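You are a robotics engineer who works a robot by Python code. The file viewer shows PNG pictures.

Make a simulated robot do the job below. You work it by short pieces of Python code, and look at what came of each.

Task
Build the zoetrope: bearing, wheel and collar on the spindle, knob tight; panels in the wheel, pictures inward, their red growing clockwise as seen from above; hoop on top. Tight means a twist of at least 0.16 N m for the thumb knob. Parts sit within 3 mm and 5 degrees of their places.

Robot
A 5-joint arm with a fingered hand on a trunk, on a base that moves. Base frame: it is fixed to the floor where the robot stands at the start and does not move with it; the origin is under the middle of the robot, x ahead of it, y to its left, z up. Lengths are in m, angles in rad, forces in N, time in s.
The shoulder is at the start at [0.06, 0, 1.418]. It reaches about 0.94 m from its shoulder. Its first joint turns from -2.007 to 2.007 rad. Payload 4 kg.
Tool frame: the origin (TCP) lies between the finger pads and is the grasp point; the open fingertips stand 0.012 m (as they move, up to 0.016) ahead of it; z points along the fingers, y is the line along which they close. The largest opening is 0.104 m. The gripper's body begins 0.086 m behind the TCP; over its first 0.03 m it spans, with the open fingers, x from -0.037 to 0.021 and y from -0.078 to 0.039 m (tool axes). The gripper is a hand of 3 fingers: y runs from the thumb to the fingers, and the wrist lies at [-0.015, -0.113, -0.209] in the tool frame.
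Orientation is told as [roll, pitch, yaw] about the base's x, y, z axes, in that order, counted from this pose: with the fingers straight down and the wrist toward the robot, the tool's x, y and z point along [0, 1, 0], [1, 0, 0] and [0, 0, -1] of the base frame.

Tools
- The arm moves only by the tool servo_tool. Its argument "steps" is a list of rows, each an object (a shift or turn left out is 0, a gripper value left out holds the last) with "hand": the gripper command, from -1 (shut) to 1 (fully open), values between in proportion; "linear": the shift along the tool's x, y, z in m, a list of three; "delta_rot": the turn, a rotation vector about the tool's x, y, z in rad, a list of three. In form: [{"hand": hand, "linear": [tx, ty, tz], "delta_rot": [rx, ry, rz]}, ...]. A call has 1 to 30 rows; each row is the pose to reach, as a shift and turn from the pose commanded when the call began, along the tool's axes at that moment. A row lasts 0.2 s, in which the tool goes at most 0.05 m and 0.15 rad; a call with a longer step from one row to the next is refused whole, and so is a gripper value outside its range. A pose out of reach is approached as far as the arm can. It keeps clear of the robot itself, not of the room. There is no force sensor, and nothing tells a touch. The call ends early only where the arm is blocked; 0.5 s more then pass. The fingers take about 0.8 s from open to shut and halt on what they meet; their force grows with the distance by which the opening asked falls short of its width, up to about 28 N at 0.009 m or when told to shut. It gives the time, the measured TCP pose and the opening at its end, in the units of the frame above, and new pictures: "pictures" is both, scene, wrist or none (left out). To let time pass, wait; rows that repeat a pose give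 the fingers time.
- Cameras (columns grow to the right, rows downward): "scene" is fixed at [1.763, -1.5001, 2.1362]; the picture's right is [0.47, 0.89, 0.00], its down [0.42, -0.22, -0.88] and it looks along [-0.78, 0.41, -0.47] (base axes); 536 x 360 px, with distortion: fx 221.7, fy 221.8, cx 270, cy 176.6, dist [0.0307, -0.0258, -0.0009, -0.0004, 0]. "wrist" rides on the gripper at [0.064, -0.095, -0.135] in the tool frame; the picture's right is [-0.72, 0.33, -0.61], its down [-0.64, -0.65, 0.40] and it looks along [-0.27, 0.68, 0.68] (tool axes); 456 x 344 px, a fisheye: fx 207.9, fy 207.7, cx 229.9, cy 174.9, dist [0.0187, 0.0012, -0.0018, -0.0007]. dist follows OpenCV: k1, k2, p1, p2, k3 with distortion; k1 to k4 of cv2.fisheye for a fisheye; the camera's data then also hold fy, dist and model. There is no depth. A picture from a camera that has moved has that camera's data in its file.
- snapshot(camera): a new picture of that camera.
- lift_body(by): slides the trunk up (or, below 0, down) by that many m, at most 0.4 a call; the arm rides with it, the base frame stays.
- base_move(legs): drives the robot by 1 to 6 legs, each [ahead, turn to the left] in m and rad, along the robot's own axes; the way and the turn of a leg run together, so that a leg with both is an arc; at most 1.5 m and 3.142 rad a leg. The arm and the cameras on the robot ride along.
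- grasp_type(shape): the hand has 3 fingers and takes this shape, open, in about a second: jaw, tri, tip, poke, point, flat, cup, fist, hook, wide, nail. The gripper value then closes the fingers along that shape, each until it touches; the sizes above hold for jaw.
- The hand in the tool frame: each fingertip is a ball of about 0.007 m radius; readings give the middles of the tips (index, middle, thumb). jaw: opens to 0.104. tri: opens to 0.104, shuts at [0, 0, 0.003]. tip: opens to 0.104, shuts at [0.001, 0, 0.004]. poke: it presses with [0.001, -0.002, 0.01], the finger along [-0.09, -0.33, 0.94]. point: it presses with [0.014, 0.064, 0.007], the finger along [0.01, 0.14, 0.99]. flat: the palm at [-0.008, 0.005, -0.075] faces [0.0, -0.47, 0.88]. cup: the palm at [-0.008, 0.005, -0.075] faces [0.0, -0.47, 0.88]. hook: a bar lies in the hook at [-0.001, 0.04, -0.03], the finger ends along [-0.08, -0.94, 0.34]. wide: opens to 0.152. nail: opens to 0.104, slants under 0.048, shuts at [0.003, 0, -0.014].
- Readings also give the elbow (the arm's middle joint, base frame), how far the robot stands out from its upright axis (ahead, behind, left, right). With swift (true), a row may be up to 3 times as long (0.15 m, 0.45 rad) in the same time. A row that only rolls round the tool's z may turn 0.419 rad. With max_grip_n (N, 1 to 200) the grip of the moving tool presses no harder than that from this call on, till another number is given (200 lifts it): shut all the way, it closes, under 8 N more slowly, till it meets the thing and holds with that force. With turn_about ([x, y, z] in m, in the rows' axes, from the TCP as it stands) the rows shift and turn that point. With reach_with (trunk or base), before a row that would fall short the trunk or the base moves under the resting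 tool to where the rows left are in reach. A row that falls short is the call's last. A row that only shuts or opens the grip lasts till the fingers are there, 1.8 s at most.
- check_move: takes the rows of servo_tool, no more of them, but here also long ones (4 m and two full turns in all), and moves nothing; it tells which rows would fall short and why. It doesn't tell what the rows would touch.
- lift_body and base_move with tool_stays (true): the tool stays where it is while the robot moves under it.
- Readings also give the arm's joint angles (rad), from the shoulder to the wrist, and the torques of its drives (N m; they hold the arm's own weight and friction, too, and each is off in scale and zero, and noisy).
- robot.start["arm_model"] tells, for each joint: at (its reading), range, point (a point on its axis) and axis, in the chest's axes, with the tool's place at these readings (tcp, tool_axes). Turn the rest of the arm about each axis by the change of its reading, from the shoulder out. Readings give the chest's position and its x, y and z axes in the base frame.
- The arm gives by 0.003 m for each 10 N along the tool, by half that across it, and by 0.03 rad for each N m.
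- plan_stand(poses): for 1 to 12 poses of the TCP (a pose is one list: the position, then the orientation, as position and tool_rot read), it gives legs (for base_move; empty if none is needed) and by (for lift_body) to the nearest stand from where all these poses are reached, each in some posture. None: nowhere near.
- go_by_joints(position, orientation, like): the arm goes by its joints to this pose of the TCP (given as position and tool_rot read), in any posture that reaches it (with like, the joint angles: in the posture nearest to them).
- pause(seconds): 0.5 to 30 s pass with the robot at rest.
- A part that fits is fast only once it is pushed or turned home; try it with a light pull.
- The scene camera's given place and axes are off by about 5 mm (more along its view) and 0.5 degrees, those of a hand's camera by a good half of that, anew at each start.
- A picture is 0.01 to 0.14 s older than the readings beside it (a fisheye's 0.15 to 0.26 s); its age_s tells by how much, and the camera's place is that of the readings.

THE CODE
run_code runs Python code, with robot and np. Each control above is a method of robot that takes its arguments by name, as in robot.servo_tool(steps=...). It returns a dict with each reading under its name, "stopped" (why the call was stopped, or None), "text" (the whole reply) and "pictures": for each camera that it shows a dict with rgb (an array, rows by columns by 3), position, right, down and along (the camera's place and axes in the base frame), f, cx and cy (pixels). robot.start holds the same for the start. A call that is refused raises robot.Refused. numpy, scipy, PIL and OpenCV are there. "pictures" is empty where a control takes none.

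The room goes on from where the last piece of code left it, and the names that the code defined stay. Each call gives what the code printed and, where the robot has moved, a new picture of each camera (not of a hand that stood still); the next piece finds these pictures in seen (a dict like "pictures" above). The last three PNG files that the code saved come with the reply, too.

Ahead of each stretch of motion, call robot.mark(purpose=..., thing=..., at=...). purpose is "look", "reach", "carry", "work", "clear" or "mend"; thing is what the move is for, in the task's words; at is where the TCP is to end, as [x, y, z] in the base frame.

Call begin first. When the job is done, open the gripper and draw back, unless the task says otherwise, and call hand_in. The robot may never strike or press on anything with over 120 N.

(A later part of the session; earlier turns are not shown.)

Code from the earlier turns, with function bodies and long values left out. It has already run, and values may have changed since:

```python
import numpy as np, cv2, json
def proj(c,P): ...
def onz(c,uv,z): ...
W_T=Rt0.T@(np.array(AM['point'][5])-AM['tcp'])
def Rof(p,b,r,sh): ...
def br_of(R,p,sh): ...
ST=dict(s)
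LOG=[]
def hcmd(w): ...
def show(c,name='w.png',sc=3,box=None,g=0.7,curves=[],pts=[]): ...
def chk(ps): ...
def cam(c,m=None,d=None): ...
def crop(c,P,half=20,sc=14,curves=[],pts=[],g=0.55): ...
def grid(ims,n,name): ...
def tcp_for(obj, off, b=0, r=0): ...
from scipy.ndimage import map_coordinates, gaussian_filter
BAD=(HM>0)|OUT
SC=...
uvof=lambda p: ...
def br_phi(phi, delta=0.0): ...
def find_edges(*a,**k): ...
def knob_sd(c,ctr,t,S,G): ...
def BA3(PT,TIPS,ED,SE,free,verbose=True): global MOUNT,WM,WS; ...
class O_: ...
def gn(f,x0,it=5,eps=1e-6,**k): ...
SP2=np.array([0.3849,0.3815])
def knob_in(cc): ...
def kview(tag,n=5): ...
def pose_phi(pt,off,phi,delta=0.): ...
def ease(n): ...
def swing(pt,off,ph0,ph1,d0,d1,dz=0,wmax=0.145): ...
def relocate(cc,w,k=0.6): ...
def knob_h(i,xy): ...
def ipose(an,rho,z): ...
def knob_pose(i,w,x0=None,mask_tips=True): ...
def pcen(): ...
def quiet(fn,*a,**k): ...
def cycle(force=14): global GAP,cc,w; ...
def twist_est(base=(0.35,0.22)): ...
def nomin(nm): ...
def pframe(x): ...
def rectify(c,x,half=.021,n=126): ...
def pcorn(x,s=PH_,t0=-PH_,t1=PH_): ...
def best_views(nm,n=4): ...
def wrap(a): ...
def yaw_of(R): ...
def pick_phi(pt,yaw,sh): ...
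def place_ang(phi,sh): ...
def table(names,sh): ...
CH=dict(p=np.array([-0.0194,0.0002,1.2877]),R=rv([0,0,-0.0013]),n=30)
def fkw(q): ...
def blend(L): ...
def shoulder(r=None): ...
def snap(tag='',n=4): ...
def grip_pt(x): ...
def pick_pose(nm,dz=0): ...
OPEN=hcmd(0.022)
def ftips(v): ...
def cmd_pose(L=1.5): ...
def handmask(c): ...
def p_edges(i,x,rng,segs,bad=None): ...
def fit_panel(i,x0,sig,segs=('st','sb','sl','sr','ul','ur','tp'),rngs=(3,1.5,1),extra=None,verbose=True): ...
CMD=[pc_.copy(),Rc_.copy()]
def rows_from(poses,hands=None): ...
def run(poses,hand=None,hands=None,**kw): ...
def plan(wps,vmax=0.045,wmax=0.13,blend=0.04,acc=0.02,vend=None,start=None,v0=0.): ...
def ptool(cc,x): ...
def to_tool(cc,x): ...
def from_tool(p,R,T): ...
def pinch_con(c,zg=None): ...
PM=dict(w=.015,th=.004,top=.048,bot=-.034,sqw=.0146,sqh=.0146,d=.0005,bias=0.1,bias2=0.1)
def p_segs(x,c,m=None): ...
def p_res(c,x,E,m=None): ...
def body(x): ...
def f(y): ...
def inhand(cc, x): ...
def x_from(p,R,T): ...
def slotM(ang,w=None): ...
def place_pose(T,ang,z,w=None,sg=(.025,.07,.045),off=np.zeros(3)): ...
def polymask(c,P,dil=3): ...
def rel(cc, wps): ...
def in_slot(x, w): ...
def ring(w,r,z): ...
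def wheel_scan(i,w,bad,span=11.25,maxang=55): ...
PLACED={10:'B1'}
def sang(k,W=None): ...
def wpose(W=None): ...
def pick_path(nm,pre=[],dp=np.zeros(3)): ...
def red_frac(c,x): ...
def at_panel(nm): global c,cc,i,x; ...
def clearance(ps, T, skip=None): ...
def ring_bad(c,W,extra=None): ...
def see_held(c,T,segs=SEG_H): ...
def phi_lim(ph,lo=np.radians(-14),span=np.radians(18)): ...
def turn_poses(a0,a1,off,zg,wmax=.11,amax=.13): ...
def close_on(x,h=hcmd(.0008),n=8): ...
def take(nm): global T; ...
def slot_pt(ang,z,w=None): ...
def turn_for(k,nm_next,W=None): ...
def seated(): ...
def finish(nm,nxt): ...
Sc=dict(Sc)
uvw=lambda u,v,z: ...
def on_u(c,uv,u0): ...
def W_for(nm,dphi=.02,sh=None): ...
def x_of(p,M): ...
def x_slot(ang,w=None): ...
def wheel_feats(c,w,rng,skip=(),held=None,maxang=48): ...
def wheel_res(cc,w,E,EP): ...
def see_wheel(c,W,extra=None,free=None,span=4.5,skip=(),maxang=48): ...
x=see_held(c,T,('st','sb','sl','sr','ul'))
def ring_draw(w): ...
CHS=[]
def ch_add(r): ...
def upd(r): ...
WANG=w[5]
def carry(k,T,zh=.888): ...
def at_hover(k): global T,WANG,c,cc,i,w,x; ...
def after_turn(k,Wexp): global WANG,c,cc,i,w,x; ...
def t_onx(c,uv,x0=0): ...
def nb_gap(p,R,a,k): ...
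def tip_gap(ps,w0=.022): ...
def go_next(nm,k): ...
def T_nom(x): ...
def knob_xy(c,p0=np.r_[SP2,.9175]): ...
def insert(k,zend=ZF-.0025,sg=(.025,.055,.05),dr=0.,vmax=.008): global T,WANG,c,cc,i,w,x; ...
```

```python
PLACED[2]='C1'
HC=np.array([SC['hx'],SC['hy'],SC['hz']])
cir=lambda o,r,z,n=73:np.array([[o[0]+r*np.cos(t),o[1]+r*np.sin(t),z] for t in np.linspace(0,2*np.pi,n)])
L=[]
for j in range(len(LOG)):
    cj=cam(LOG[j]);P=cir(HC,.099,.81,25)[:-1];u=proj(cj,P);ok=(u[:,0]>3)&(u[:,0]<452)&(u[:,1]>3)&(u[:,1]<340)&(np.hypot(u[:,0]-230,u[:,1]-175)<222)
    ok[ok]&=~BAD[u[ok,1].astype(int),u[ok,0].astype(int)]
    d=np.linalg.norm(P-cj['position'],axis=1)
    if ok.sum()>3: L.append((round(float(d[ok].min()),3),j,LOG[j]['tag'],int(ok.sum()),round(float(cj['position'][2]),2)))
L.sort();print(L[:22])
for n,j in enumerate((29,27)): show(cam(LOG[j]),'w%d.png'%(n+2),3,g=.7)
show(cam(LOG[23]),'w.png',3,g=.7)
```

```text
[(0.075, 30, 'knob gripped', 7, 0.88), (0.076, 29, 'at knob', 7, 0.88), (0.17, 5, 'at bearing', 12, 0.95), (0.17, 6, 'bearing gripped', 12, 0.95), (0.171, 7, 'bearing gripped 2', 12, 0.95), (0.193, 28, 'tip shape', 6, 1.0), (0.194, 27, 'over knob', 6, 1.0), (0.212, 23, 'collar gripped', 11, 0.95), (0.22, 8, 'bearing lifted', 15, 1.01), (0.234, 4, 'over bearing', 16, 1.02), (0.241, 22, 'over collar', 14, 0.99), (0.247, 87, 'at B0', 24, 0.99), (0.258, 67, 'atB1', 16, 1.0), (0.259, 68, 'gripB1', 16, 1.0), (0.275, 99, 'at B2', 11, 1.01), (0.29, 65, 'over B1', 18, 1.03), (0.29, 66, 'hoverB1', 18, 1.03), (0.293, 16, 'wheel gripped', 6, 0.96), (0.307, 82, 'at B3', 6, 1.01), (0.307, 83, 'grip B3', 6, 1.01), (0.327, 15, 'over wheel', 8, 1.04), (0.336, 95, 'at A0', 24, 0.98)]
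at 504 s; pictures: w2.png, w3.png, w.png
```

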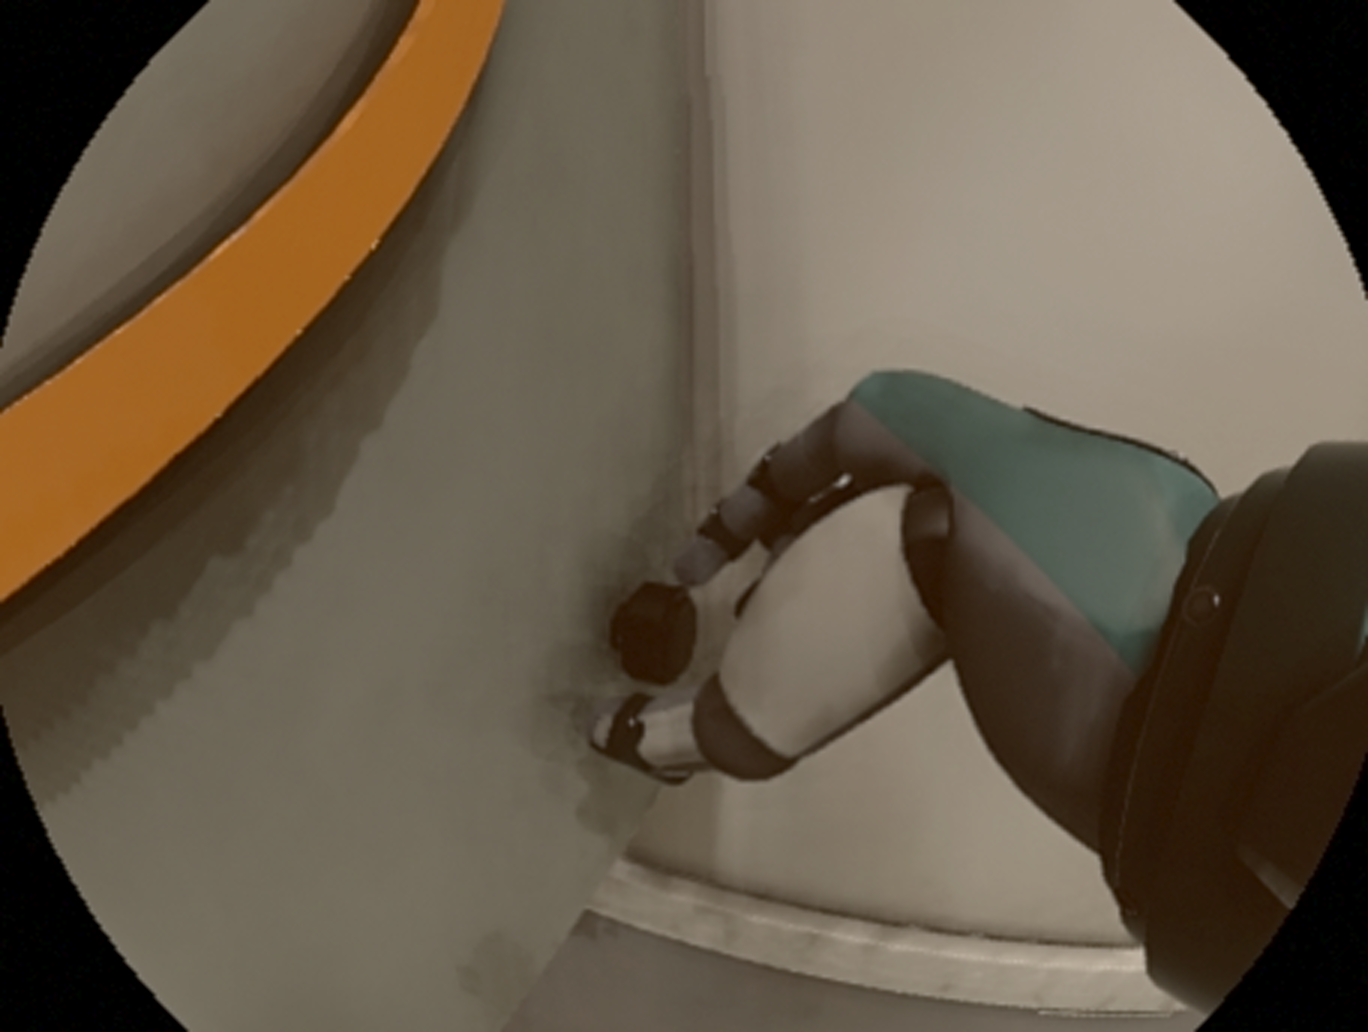

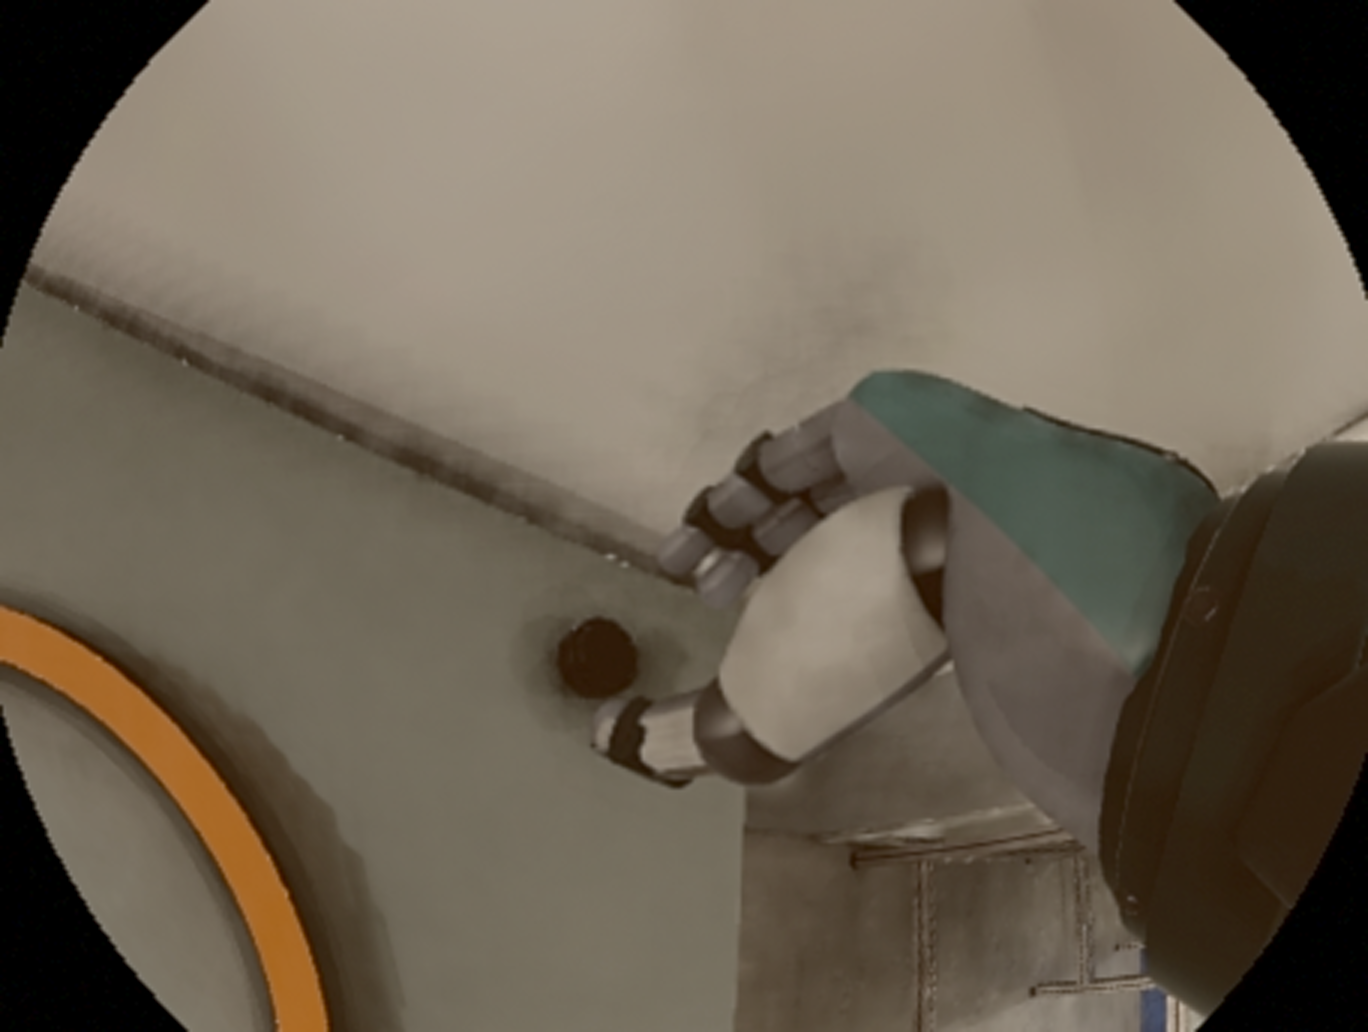

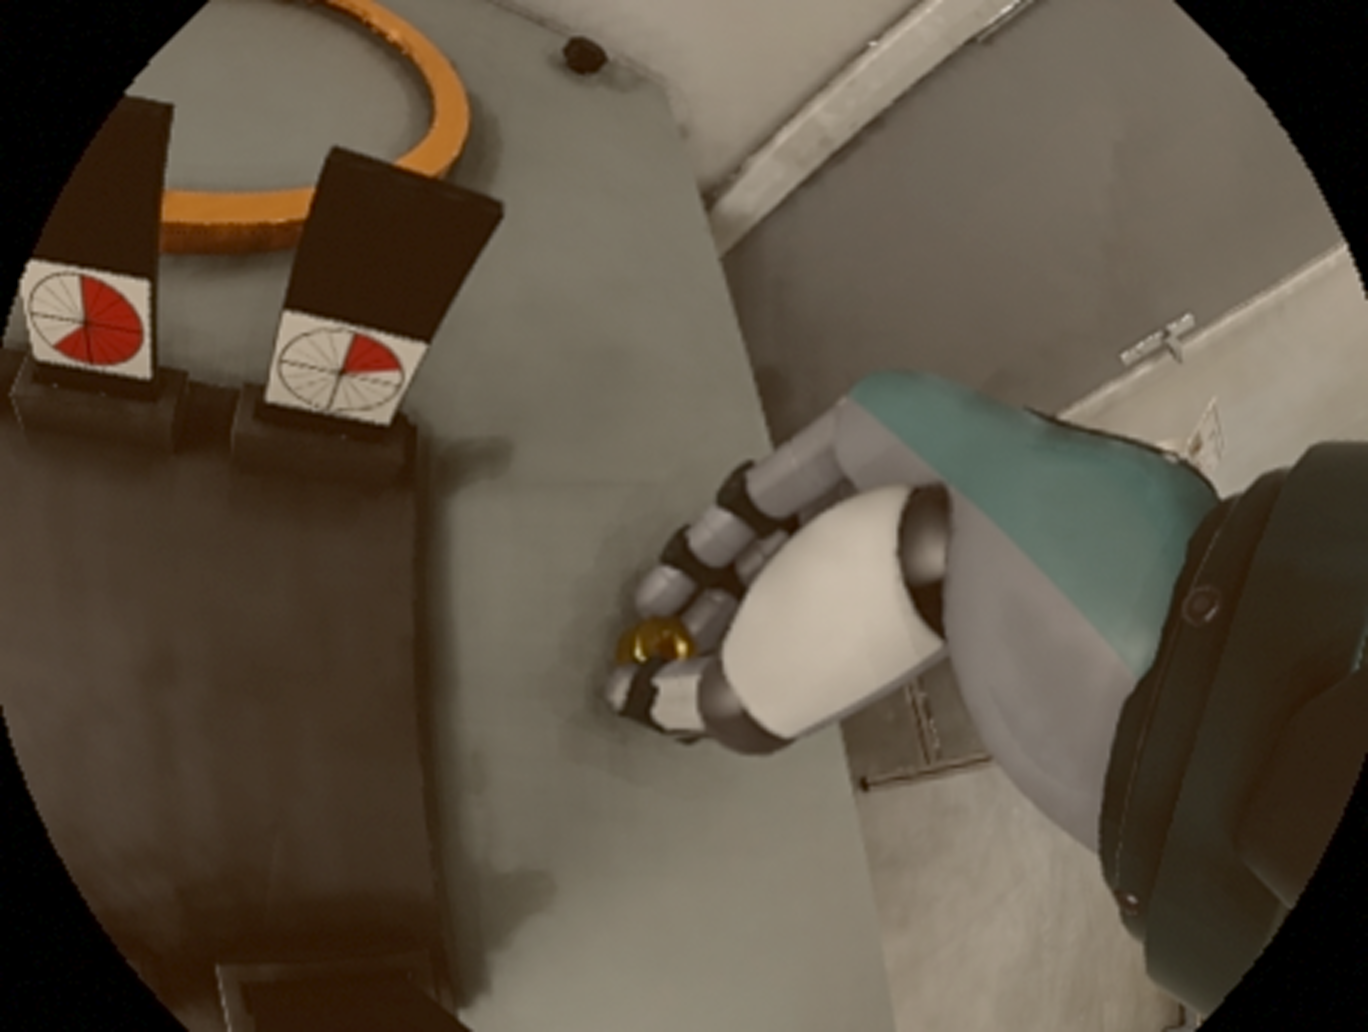

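```python
ims=[]
for j,an in[(5,None),(87,None),(23,None),(141,None)]:
    j=min(j,len(LOG)-1);cj=cam(LOG[j]);d=HC-cj['position'];a=np.arctan2(d[1],d[0])
    P=cir(HC,.092,.81,73);u=proj(cj,P);ok=(u[:,0]>12)&(u[:,0]<444)&(u[:,1]>12)&(u[:,1]<332)&(np.hypot(u[:,0]-230,u[:,1]-175)<215);ok[ok]&=~BAD[u[ok,1].astype(int),u[ok,0].astype(int)]
    if not ok.any(): continue
    t=np.linspace(0,2*np.pi,73);k=np.where(ok)[0][np.argmax(np.cos(t[ok]-a))];print(j,np.degrees(wrap(t[k]-a)),cj['position'])
    ims+=[crop(cj,P[k],24,12,g=.5),crop(cj,P[k],24,12,curves=[cir(HC,.092,.8127,200),cir(HC,.092,.7995,200),cir(HC,.1058,.8127,200)],g=.5)]
grid(ims[:4],2,'w.png');grid(ims[4:],2,'w2.png')
show(cam(LOG[29]),'w3.png',8,(40,0,190,130),g=.5)
```

```text
5 -26.893837318346694 [0.6048 0.0677 0.9455]
87 0.4718922354539915 [0.4868 0.1148 0.9923]
23 -59.85798118739062 [0.5436 0.0413 0.9478]
at 504 s; pictures: w.png, w2.png, w3.png
```

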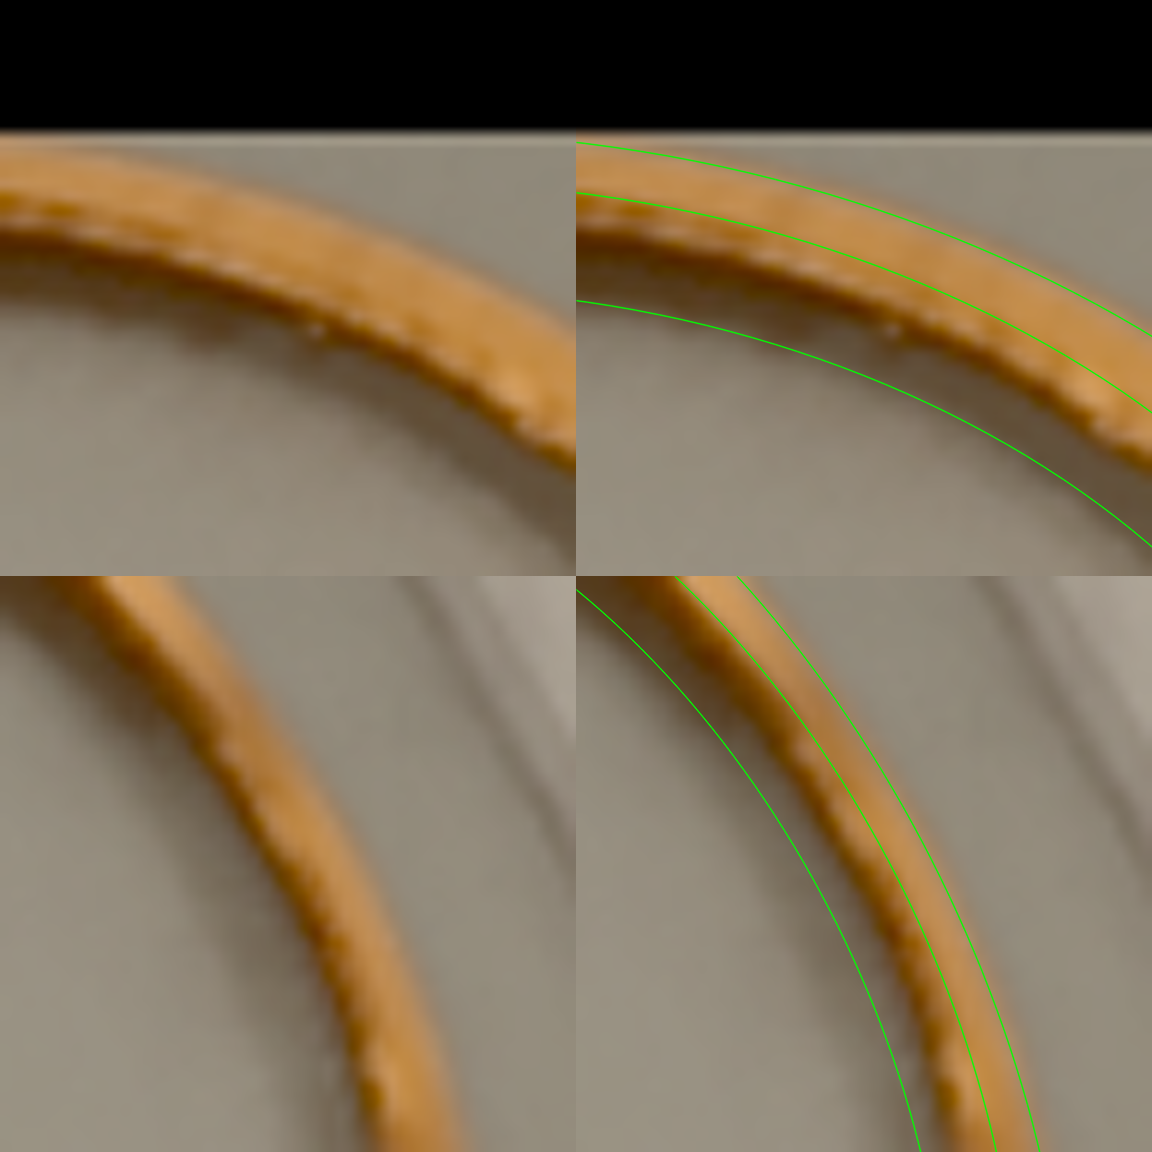

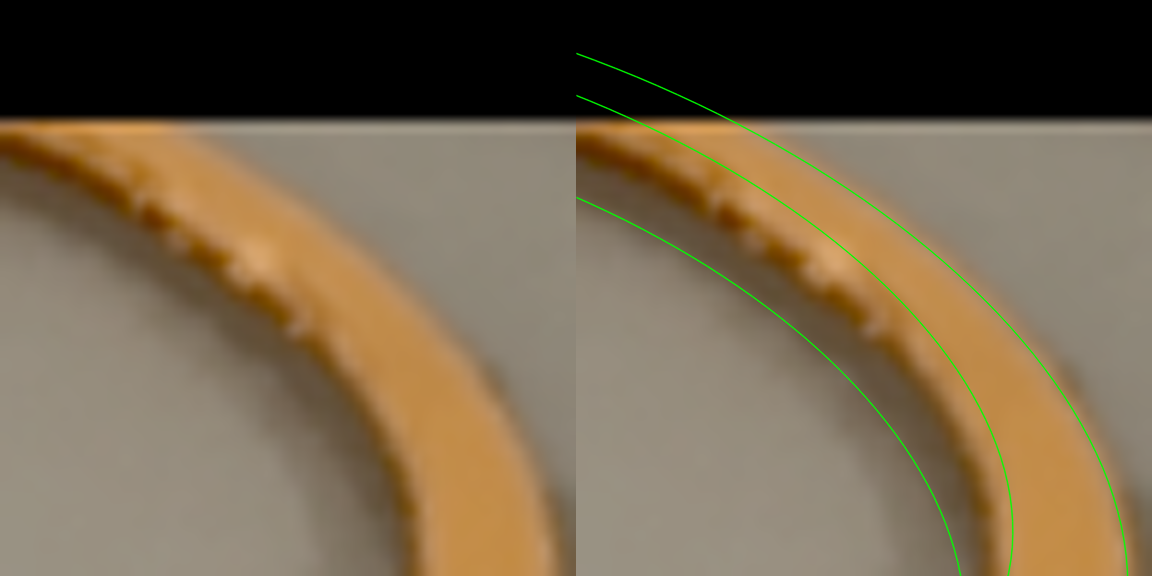

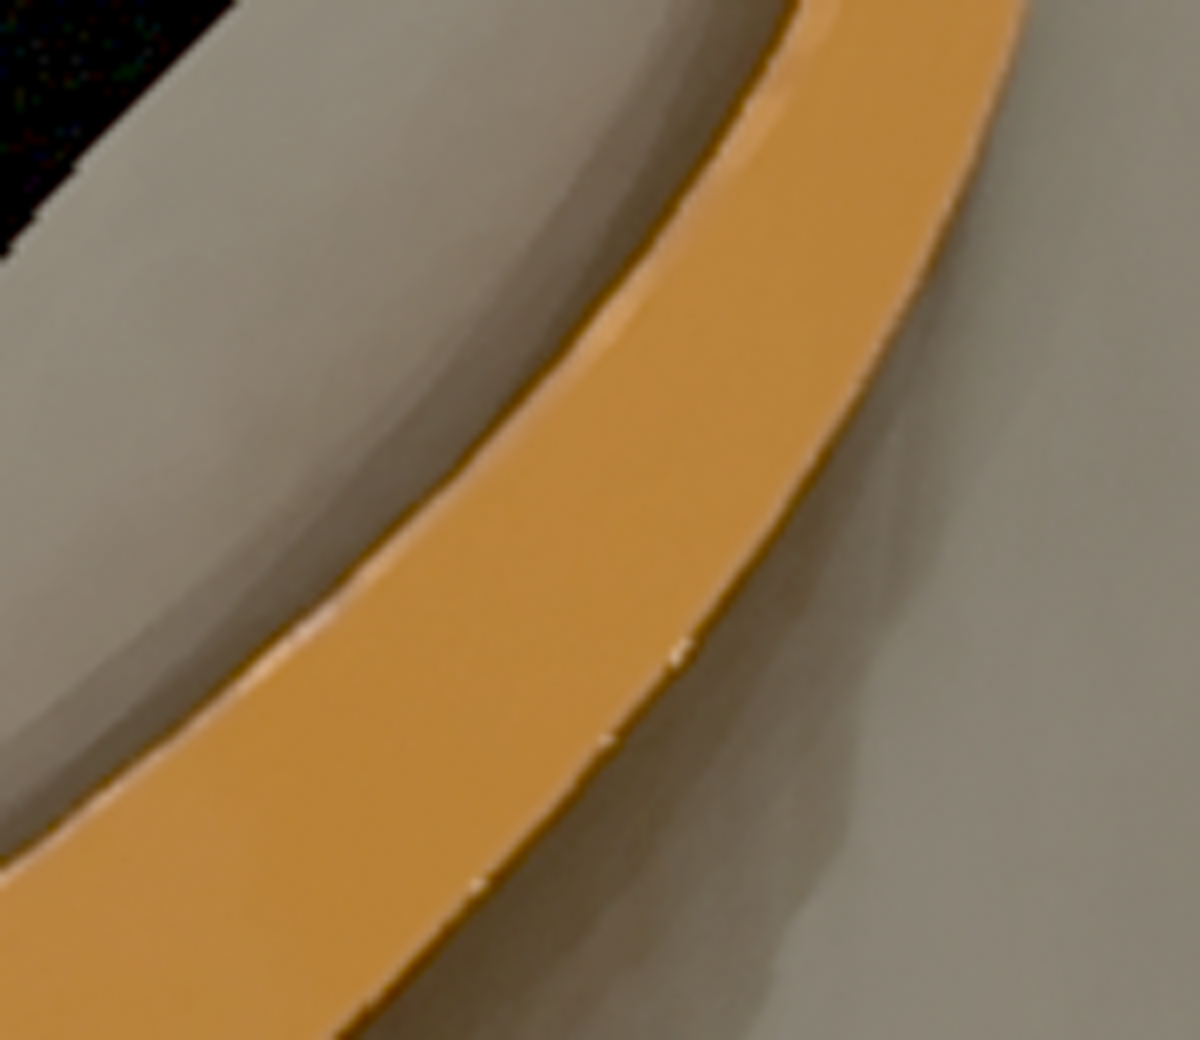

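```python
for nm,p,z in[('conveyor leg',(215,233),0),('conveyor leg 2',(181,279),0),('conveyor top corner',(207,172),.8),('desk2 corner',(275,312),.8)]:
    P=onz(Sc,np.array(p,float),z);print(nm,np.round(P[:2],2))
p0=CMD[0].copy();_,b0,r0,_=br_of(CMD[1],p0,shoulder());d=SP2-shoulder()[:2];d/=np.linalg.norm(d)
gt=np.r_[SP2+.015*d+.035*np.array([d[1],-d[0]]),1.065];bt_,rt_,_=br_phi(0.)
ps=plan([(p0+[0,0,.06],b0,r0),(gt,bt_,rt_)],vmax=.04,wmax=.14,acc=.016,blend=.03);print(len(ps),tip_gap(ps),chk(ps))
robot.mark(purpose='clear',thing='panel 2',at=[float(v) for v in gt])
quiet(run,[tuple(CMD)],hand=OPEN);run(ps,hand=OPEN)
c=snap('ring');cc=cam(c);i=c['i'];w=see_wheel(c,WANG,span=1.5);WANG=w[5]
show(cc,'w.png',6,(90,170,290,344),g=.6,curves=[body(x_slot(sang(k),w))[0] for k in PLACED]);show(cc,'w2.png',6,(90,170,290,344),g=.6)
```

```text
conveyor leg [-0.65 -1.09]
conveyor leg 2 [-0.11 -1.61]
conveyor top corner [-0.93 -1.02]
desk2 corner [ 1.08 -1.11]
7 5.8 True
at [0.4007 0.3463 1.065 ] err mm [ 0.  -0.6  0. ] rot err [ 0.001 -0.004 -0.003] grip 0.0229 t 507.2
wheel [0.3837 0.3803 0.8527 0.0041 0.0019] W 30.1 change 0.8 score 160 slot pts 0 panels [5, 3, 1, 16, 7, 4, 2] rms 0.27
at 507 s; pictures: scene, wrist, w.png, w2.png
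```

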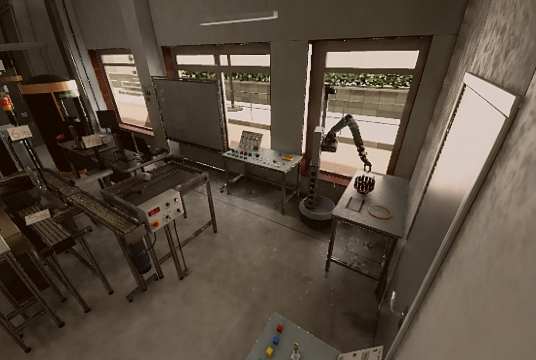

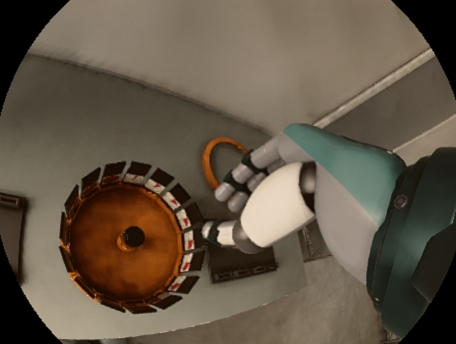

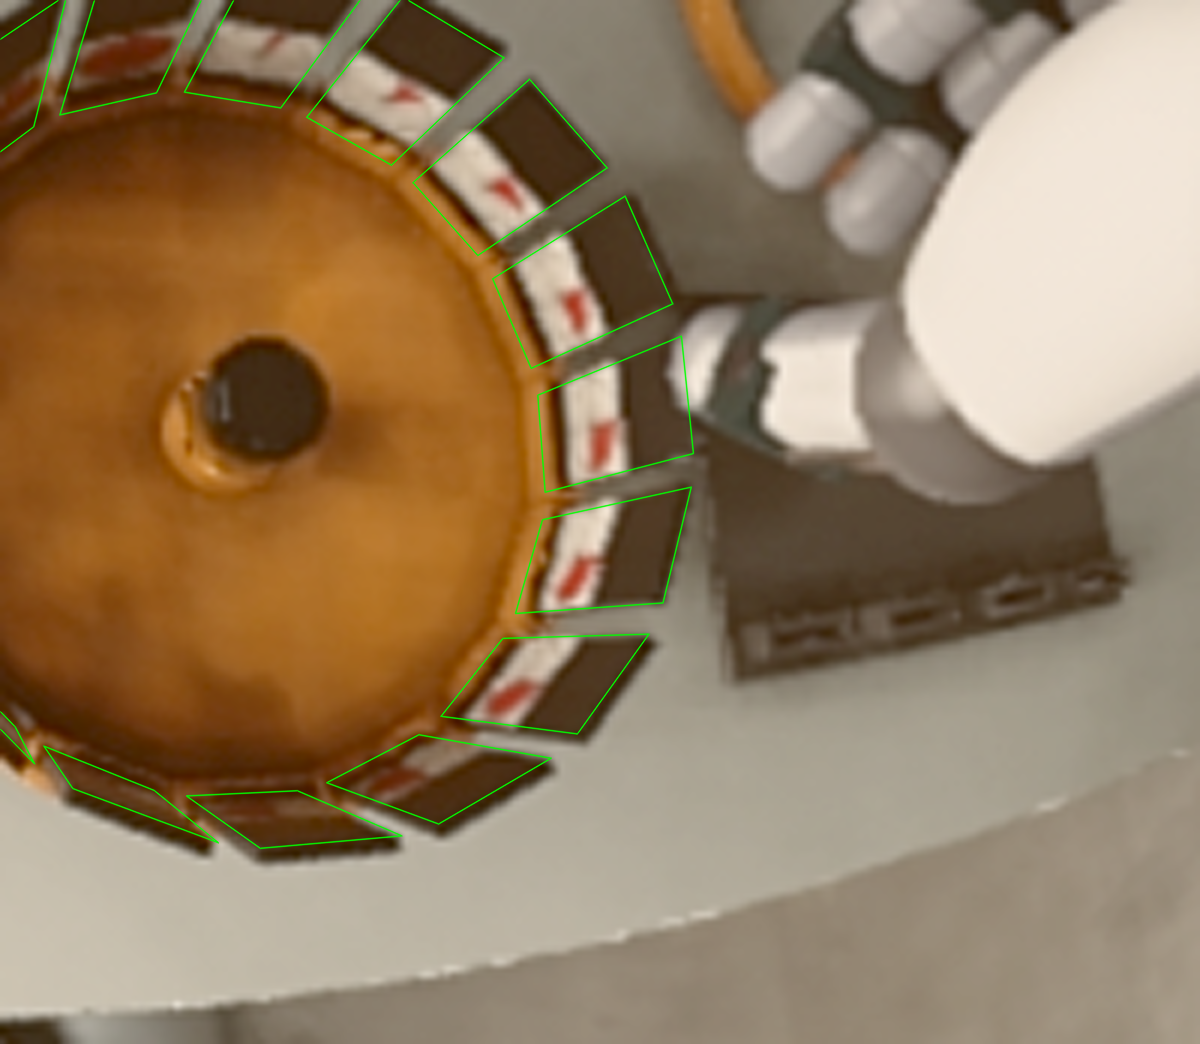

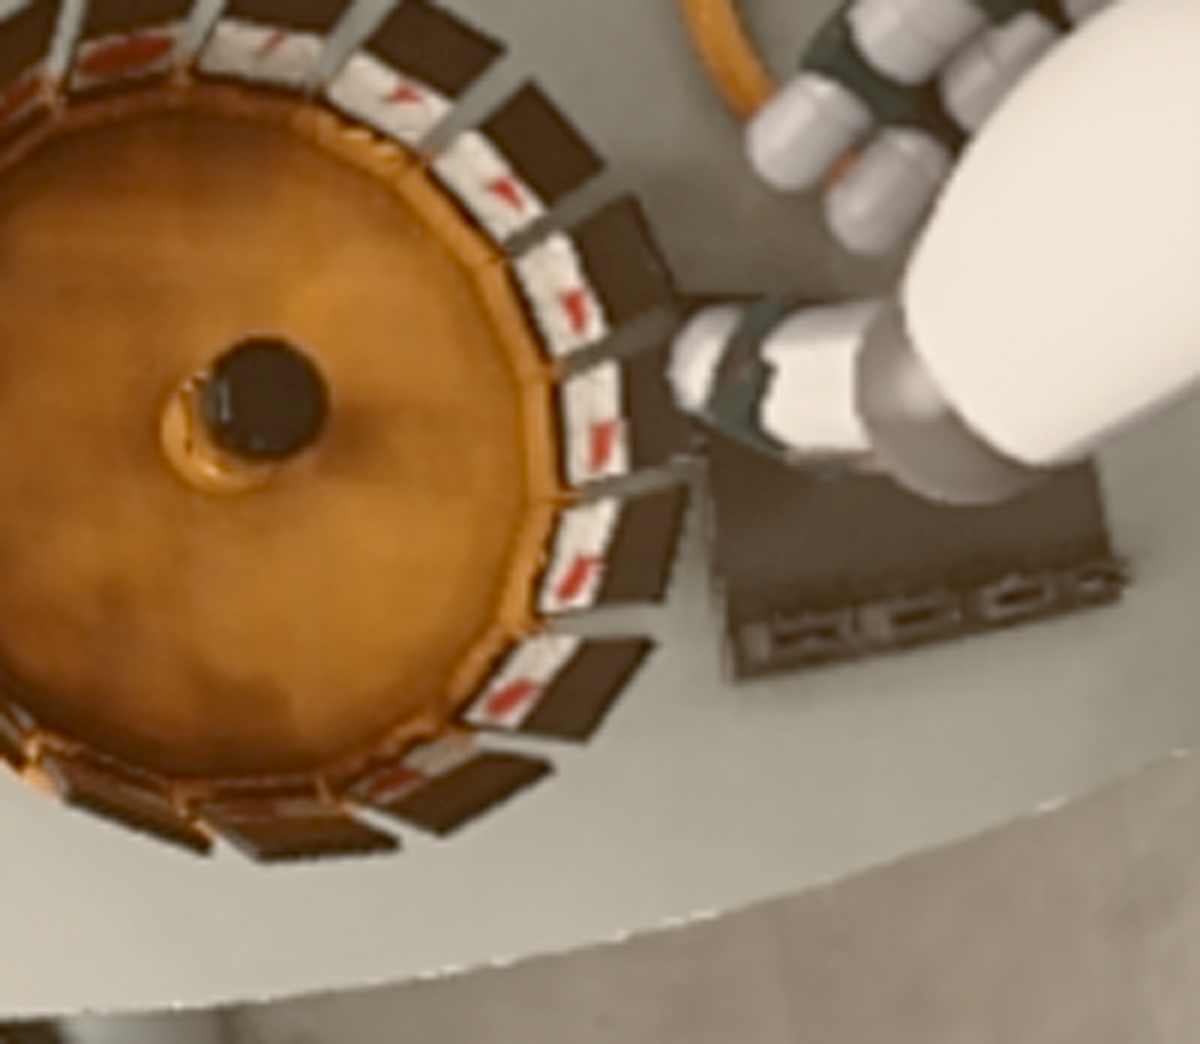

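```python
def top_offsets(c,w,rng=3.5,bad=None):
    cc=cam(c);out={};bad=handmask(c) if bad is None else bad
    for k in range(1,17):
        xk=x_slot(sang(k,w[5]),w);Sg=p_segs(xk,cc)['tp'];er=pframe(xk)[:,1]
        E=find_edges(c['i'],Sg[0],Sg[0]+er*.001,'lum',1,rng,.25,bad)
        if len(E)<3: continue
        P=Sg[0][E[:,0].astype(int)];r=((E[:,1:3]-proj(cc,P))*E[:,3:5]).sum(1)-PM['bias2'];s_=((proj(cc,P+er*.001)-proj(cc,P))*E[:,3:5]).sum(1)
        out[k]=(round(float(np.median(r/s_)),1),len(E))
    return out
to=top_offsets(c,w);print(to)
an=np.array([sang(k) for k in to]);v=np.array([to[k][0] for k in to]);A=np.c_[np.ones(len(an)),np.cos(an),np.sin(an)];co=np.linalg.lstsq(A,v,rcond=None)[0];print(co,dict(zip(to,np.round(v-A@co,1).tolist())))
show(cc,'w.png',7,(45,150,220,325),g=.6,curves=[p_segs(x_slot(sang(k),w),cc)['tp'][0] for k in PLACED])
# hoop skirt: profile of orange-ness down the far inner wall
for j in(5,87,67,4,8):
    cj=cam(LOG[j]);d=HC-cj['position'];a=np.arctan2(d[1],d[0]);im=LOG[j].get('f32',LOG[j]['rgb']).astype(float);pr=[]
    rs=np.arange(.085,.135,.001)
    for t in a+np.radians(np.arange(-25,26,2)):
        P=np.c_[HC[0]+rs*np.cos(t),HC[1]+rs*np.sin(t),np.full(len(rs),.7995)];u=proj(cj,P)
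        if (u[:,1]>1).all() and (u[:,0]>1).all() and not BAD[u[:,1].astype(int).clip(0,343),u[:,0].astype(int).clip(0,455)].any(): pr.append([map_coordinates(im[...,ch],[u[:,1],u[:,0]],order=1) for ch in range(3)])
    if pr:
        pr=np.mean(pr,0);el=(cj['position'][2]-.8)/(np.linalg.norm(d[:2])+.1);print(j,'tan el',round(el,2));print(' r ',np.round(rs*1e3).astype(int)[8:40]);print(' R ',np.round(pr[0]).astype(int)[8:40]);print(' B ',np.round(pr[2]).astype(int)[8:40])
```

```text
{1: (0.0, 9), 2: (0.0, 9), 3: (-2.6, 9), 4: (-0.2, 9), 6: (-3.1, 9), 7: (-0.2, 9), 8: (-0.2, 9), 9: (-0.2, 9), 10: (-0.1, 9), 11: (0.1, 9), 12: (1.9, 9), 13: (-0.2, 9), 14: (-0.0, 9), 15: (0.1, 9), 16: (-0.1, 9)}
[-0.3877 -0.61    0.821 ] {1: 0.5, 2: 0.9, 3: -1.4, 4: 1.2, 6: -1.8, 7: 0.8, 8: 0.5, 9: 0.1, 10: -0.2, 11: -0.3, 12: 1.3, 13: -0.8, 14: -0.5, 15: -0.1, 16: 0.0}
5 tan el 0.49
 r  [ 93  94  95  96  97  98  99 100 101 102 103 104 105 106 107 108 109 110 111 112 113 114 115 116 117 118 119 120 121 122 123 124]
 R  [ 40  37  34  33  32  31  30  30  29  28  28  28  29  31  35  42  53  66  81  95 107 114 118 120 122 125 128 132 136 140 141 142]
 B  [14 11  9  7  6  6  5  4  3  2  1  1  0  0  0  0  1  4  9 14 17 18 16 14 13 12 13 16 18 20 21 22]
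87 tan el 0.53
 r  [ 93  94  95  96  97  98  99 100 101 102 103 104 105 106 107 108 109 110 111 112 113 114 115 116 117 118 119 120 121 122 123 124]
 R  [ 49  48  47  45  44  43  42  42  42  42  43  45  48  52  58  64  72  79  87  93 100 106 111 117 121 126 129 132 134 135 135 135]
 B  [25 24 23 21 19 17 15 13 10  7  5  3  2  2  2  3  4  6  7  8  9 11 12 14 15 17 18 20 21 22 23 24]
67 tan el 0.53
 r  [ 93  94  95  96  97  98  99 100 101 102 103 104 105 106 107 108 109 110 111 112 113 114 115 116 117 118 119 120 121 122 123 124]
 R  [ 46  44  43  43  43  43  44  46  48  51  55  59  65  71  77  83  90  96 103 108 113 118 122 125 128 129 130 130 130 129 128 126]
 B  [21 19 16 14 12 10  8  7  6  5  4  4  4  4  5  6  7  8 10 11 13 14 16 17 19 20 21 22 22 24 25 26]
4 tan el 0.7
 r  [ 93  94  95  96  97  98  99 100 101 102 103 104 105 106 107 108 109 110 111 112 113 114 115 116 117 118 119 120 121 122 123 124]
 R  [ 29  28  27  26  26  25  25  25  27  31  37  46  58  70  81  89  95 102 110 119 126 130 132 133 133 133 132 131 130 128 124 119]
 B  [ 7  6  5  4  3  2  1  0  0  0  0  1  4  7  9  8  7  8 10 14 17 18 17 17 16 16 16 18 19 22 25 28]
8 tan el 0.68
 r  [ 93  94  95  96  97  98  99 100 101 102 103 104 105 106 107 108 109 110 111 112 113 114 115 116 117 118 119 120 121 122 123 124]
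 R  [ 31  30  28  28  27  27  26  26  27  30  35  44  55  67  78  86  93 101 108 117 126 134 137 138 139 139 138 137 136 135 132 128]
 B  [ 7  6  5  4  3  2  1  1  0  0  0  1  3  5  7  7  7  7  8 11 16 19 19 18 17 17 17 17 19 22 24 28]
at 507 s; pictures: w.png
```

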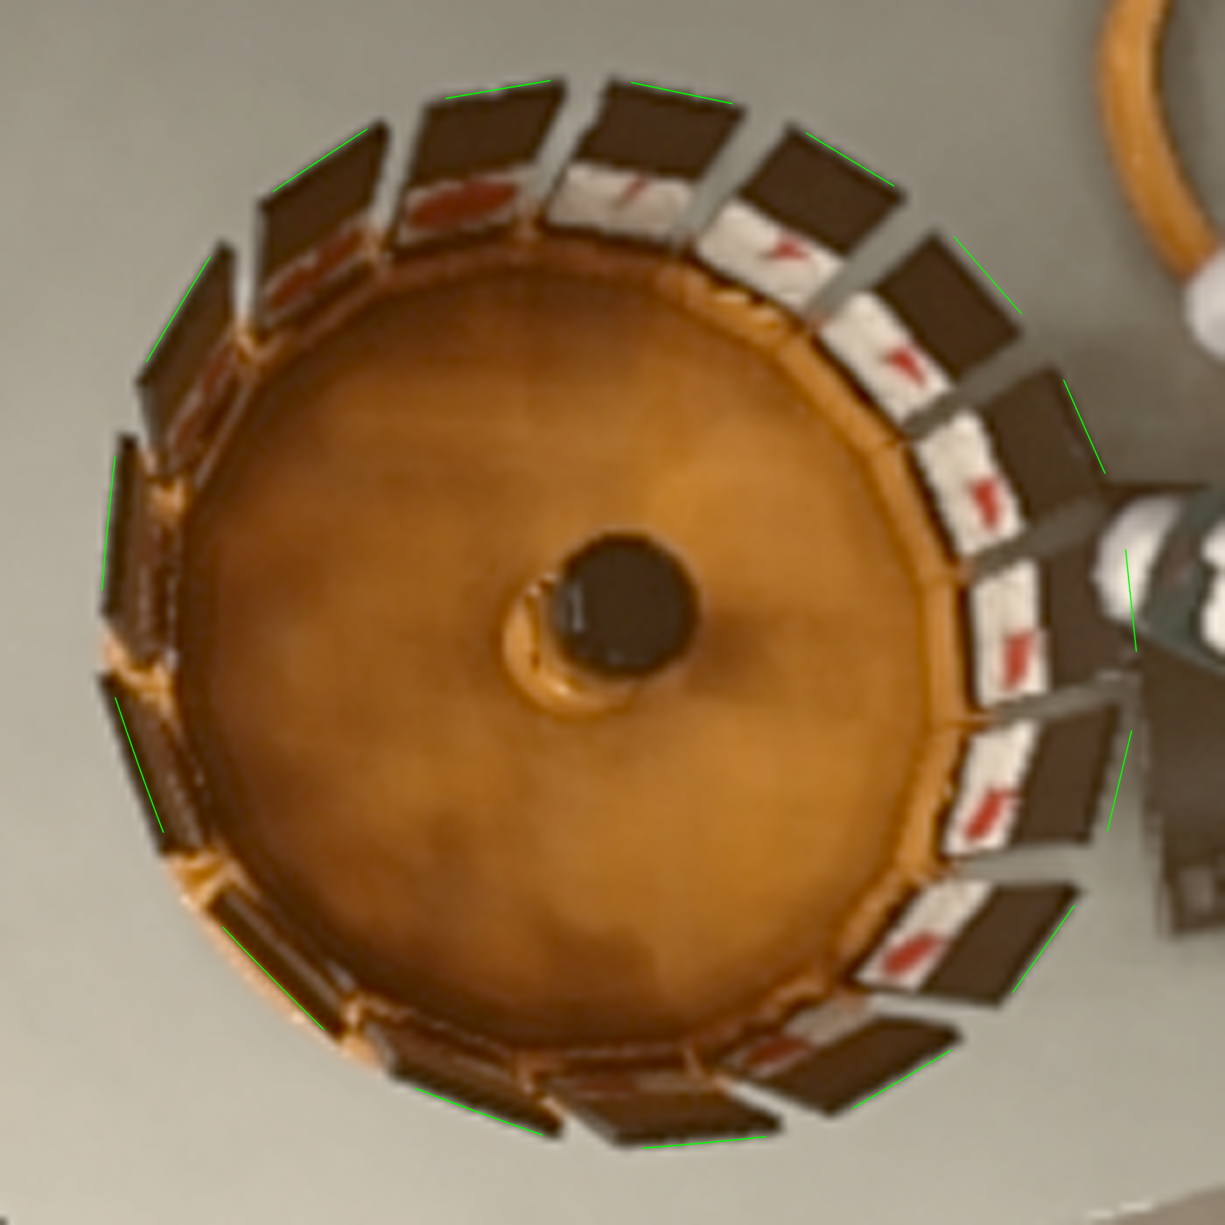

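```python
BT=uvw(.065,-.11,0);HT=np.radians(42);d=BT[:2]-CH['p'][:2];h1=np.arctan2(d[1],d[0])
legs=[[0,float(wrap(h1-CH['yaw']))],[float(np.linalg.norm(d)),0],[0,float(HT-h1)]];print(legs)
sh=BT+np.array([.06*np.cos(HT),.06*np.sin(HT),CH['p'][2]]);e=HC[:2]-sh[:2];e/=np.linalg.norm(e);gp=np.r_[HC[:2]+.099*e,.8135]
b_,r_,_=br_phi(0,.06);print('wrist distance',np.linalg.norm(gp+Rof(gp,b_,r_,sh)@W_T-sh),np.round(Rof(gp,b_,r_,sh)[:,1],3))
b_,r_,_=br_phi(0,-.06);print('wrist distance',np.linalg.norm(gp+Rof(gp,b_,r_,sh)@W_T-sh),np.round(Rof(gp,b_,r_,sh)[:,1],3))
robot.mark(purpose='reach',thing='hoop',at=[float(v) for v in gp])
r=robot.base_move(legs=legs);print(r['stopped'],r['robot x, y, heading'],r['position'],r['clock'])
CHS.clear();upd(r);CMD[:]=cmd_pose();print(uvof(shoulder()),CMD[0],br_of(CMD[1],CMD[0],shoulder()))
c=snap('near hoop');cc=cam(c);i=c['i'];show(cc,'w.png',2,curves=[cir(HC,.092,.8127),cir(HC,.1058,.8127)])
```

```text
[[0, -1.6265619486638463], [0.5205775400827582, 0], [0, 1.57536355317484]]
wrist distance 0.6724765565924697 [ 0.925  0.376 -0.06 ]
wrist distance 0.6549208643289312 [0.925 0.376 0.06 ]
None [0.1124, -0.057, 0.729] [0.7488, -0.0759, 1.0669] 517.8
[ 0.1256 -0.0968  1.2884] [ 0.7492 -0.0752  1.066 ] (np.float64(-0.11840979325935969), np.float64(-0.0035828066039758077), 0.0006122642334185704, np.float64(-0.0008322796818923194))
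at 518 s; pictures: scene, wrist, w.png
```

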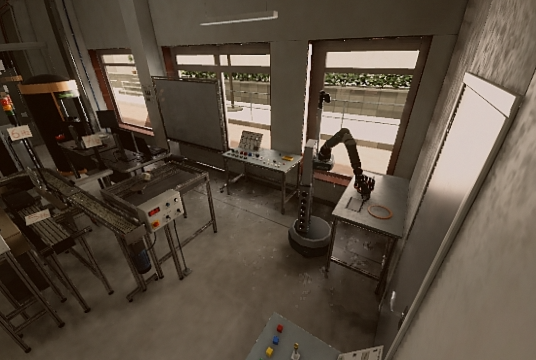

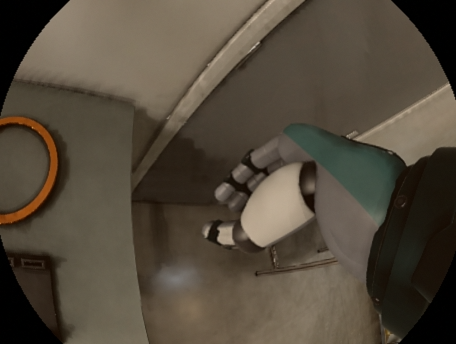

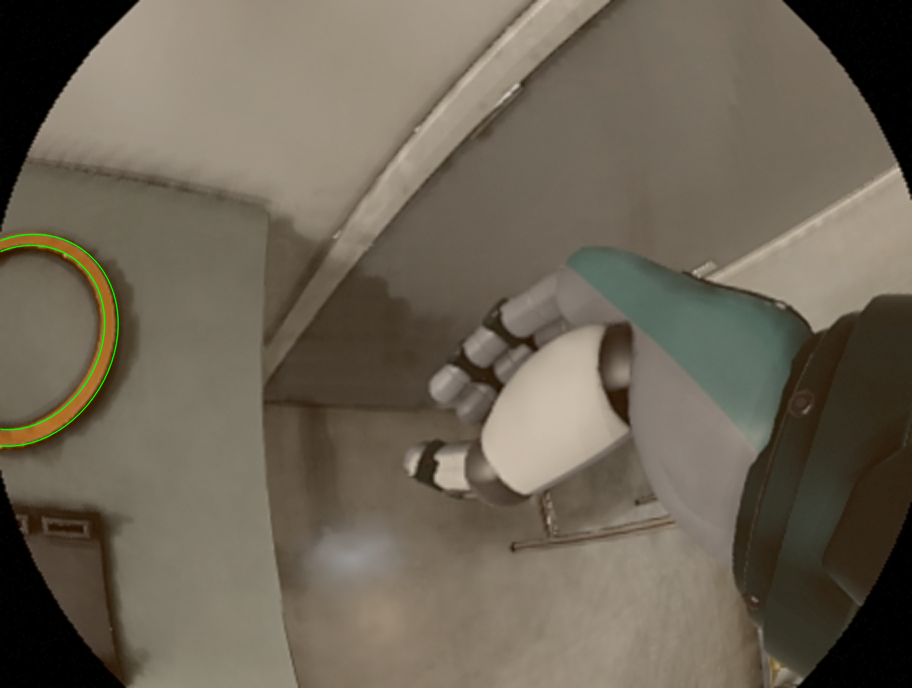

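```python
HOFF=np.array([-.0015,-.0015,.0035]);HOPEN=hcmd(.036)
sh=shoulder();b_,r_,_=br_phi(0,.03);pt=HC.copy()
for _ in range(4):
    R_=Rof(pt,b_,r_,sh);e=R_[:2,1]/np.linalg.norm(R_[:2,1]);pt=np.r_[HC[:2]+.0988*e,.8099]
g=tcp_for(pt,HOFF,b_,r_);print(g,np.linalg.norm(g+Rof(g,b_,r_,sh)@W_T-sh))
ps=plan([(g+[0,0,.08],b_,r_),(g+[0,0,.003],b_,r_)],vmax=.048,wmax=.14,acc=.016,blend=.04,vend=.005);print(len(ps));assert chk(ps)
run(ps,hand=HOPEN);c=snap('at hoop');cc=cam(c);i=c['i'];print(ST['fingertips'],ST['joint angles'])
show(cc,'w.png',3,curves=[cir(HC,.092,.8127),cir(HC,.092,.8085),cir(HC,.1058,.8127)]);show(cc,'w2.png',3)
```

```text
[0.8207 0.2636 0.8134] 0.6678842534848521
13
at [0.8206 0.2637 0.816 ] err mm [-0.   0.1 -0.3] rot err [-0.    -0.004  0.002] grip 0.0366 t 520.8
[[0.0062, 0.0248, 0.0039], [-0.0113, 0.0246, 0.0046], [-0.0003, -0.0257, 0.0026]] [0.346, 1.548, 0.0, 0.827, 0.0, 0.147, -0.003]
at 521 s; pictures: scene, wrist, w.png, w2.png
```

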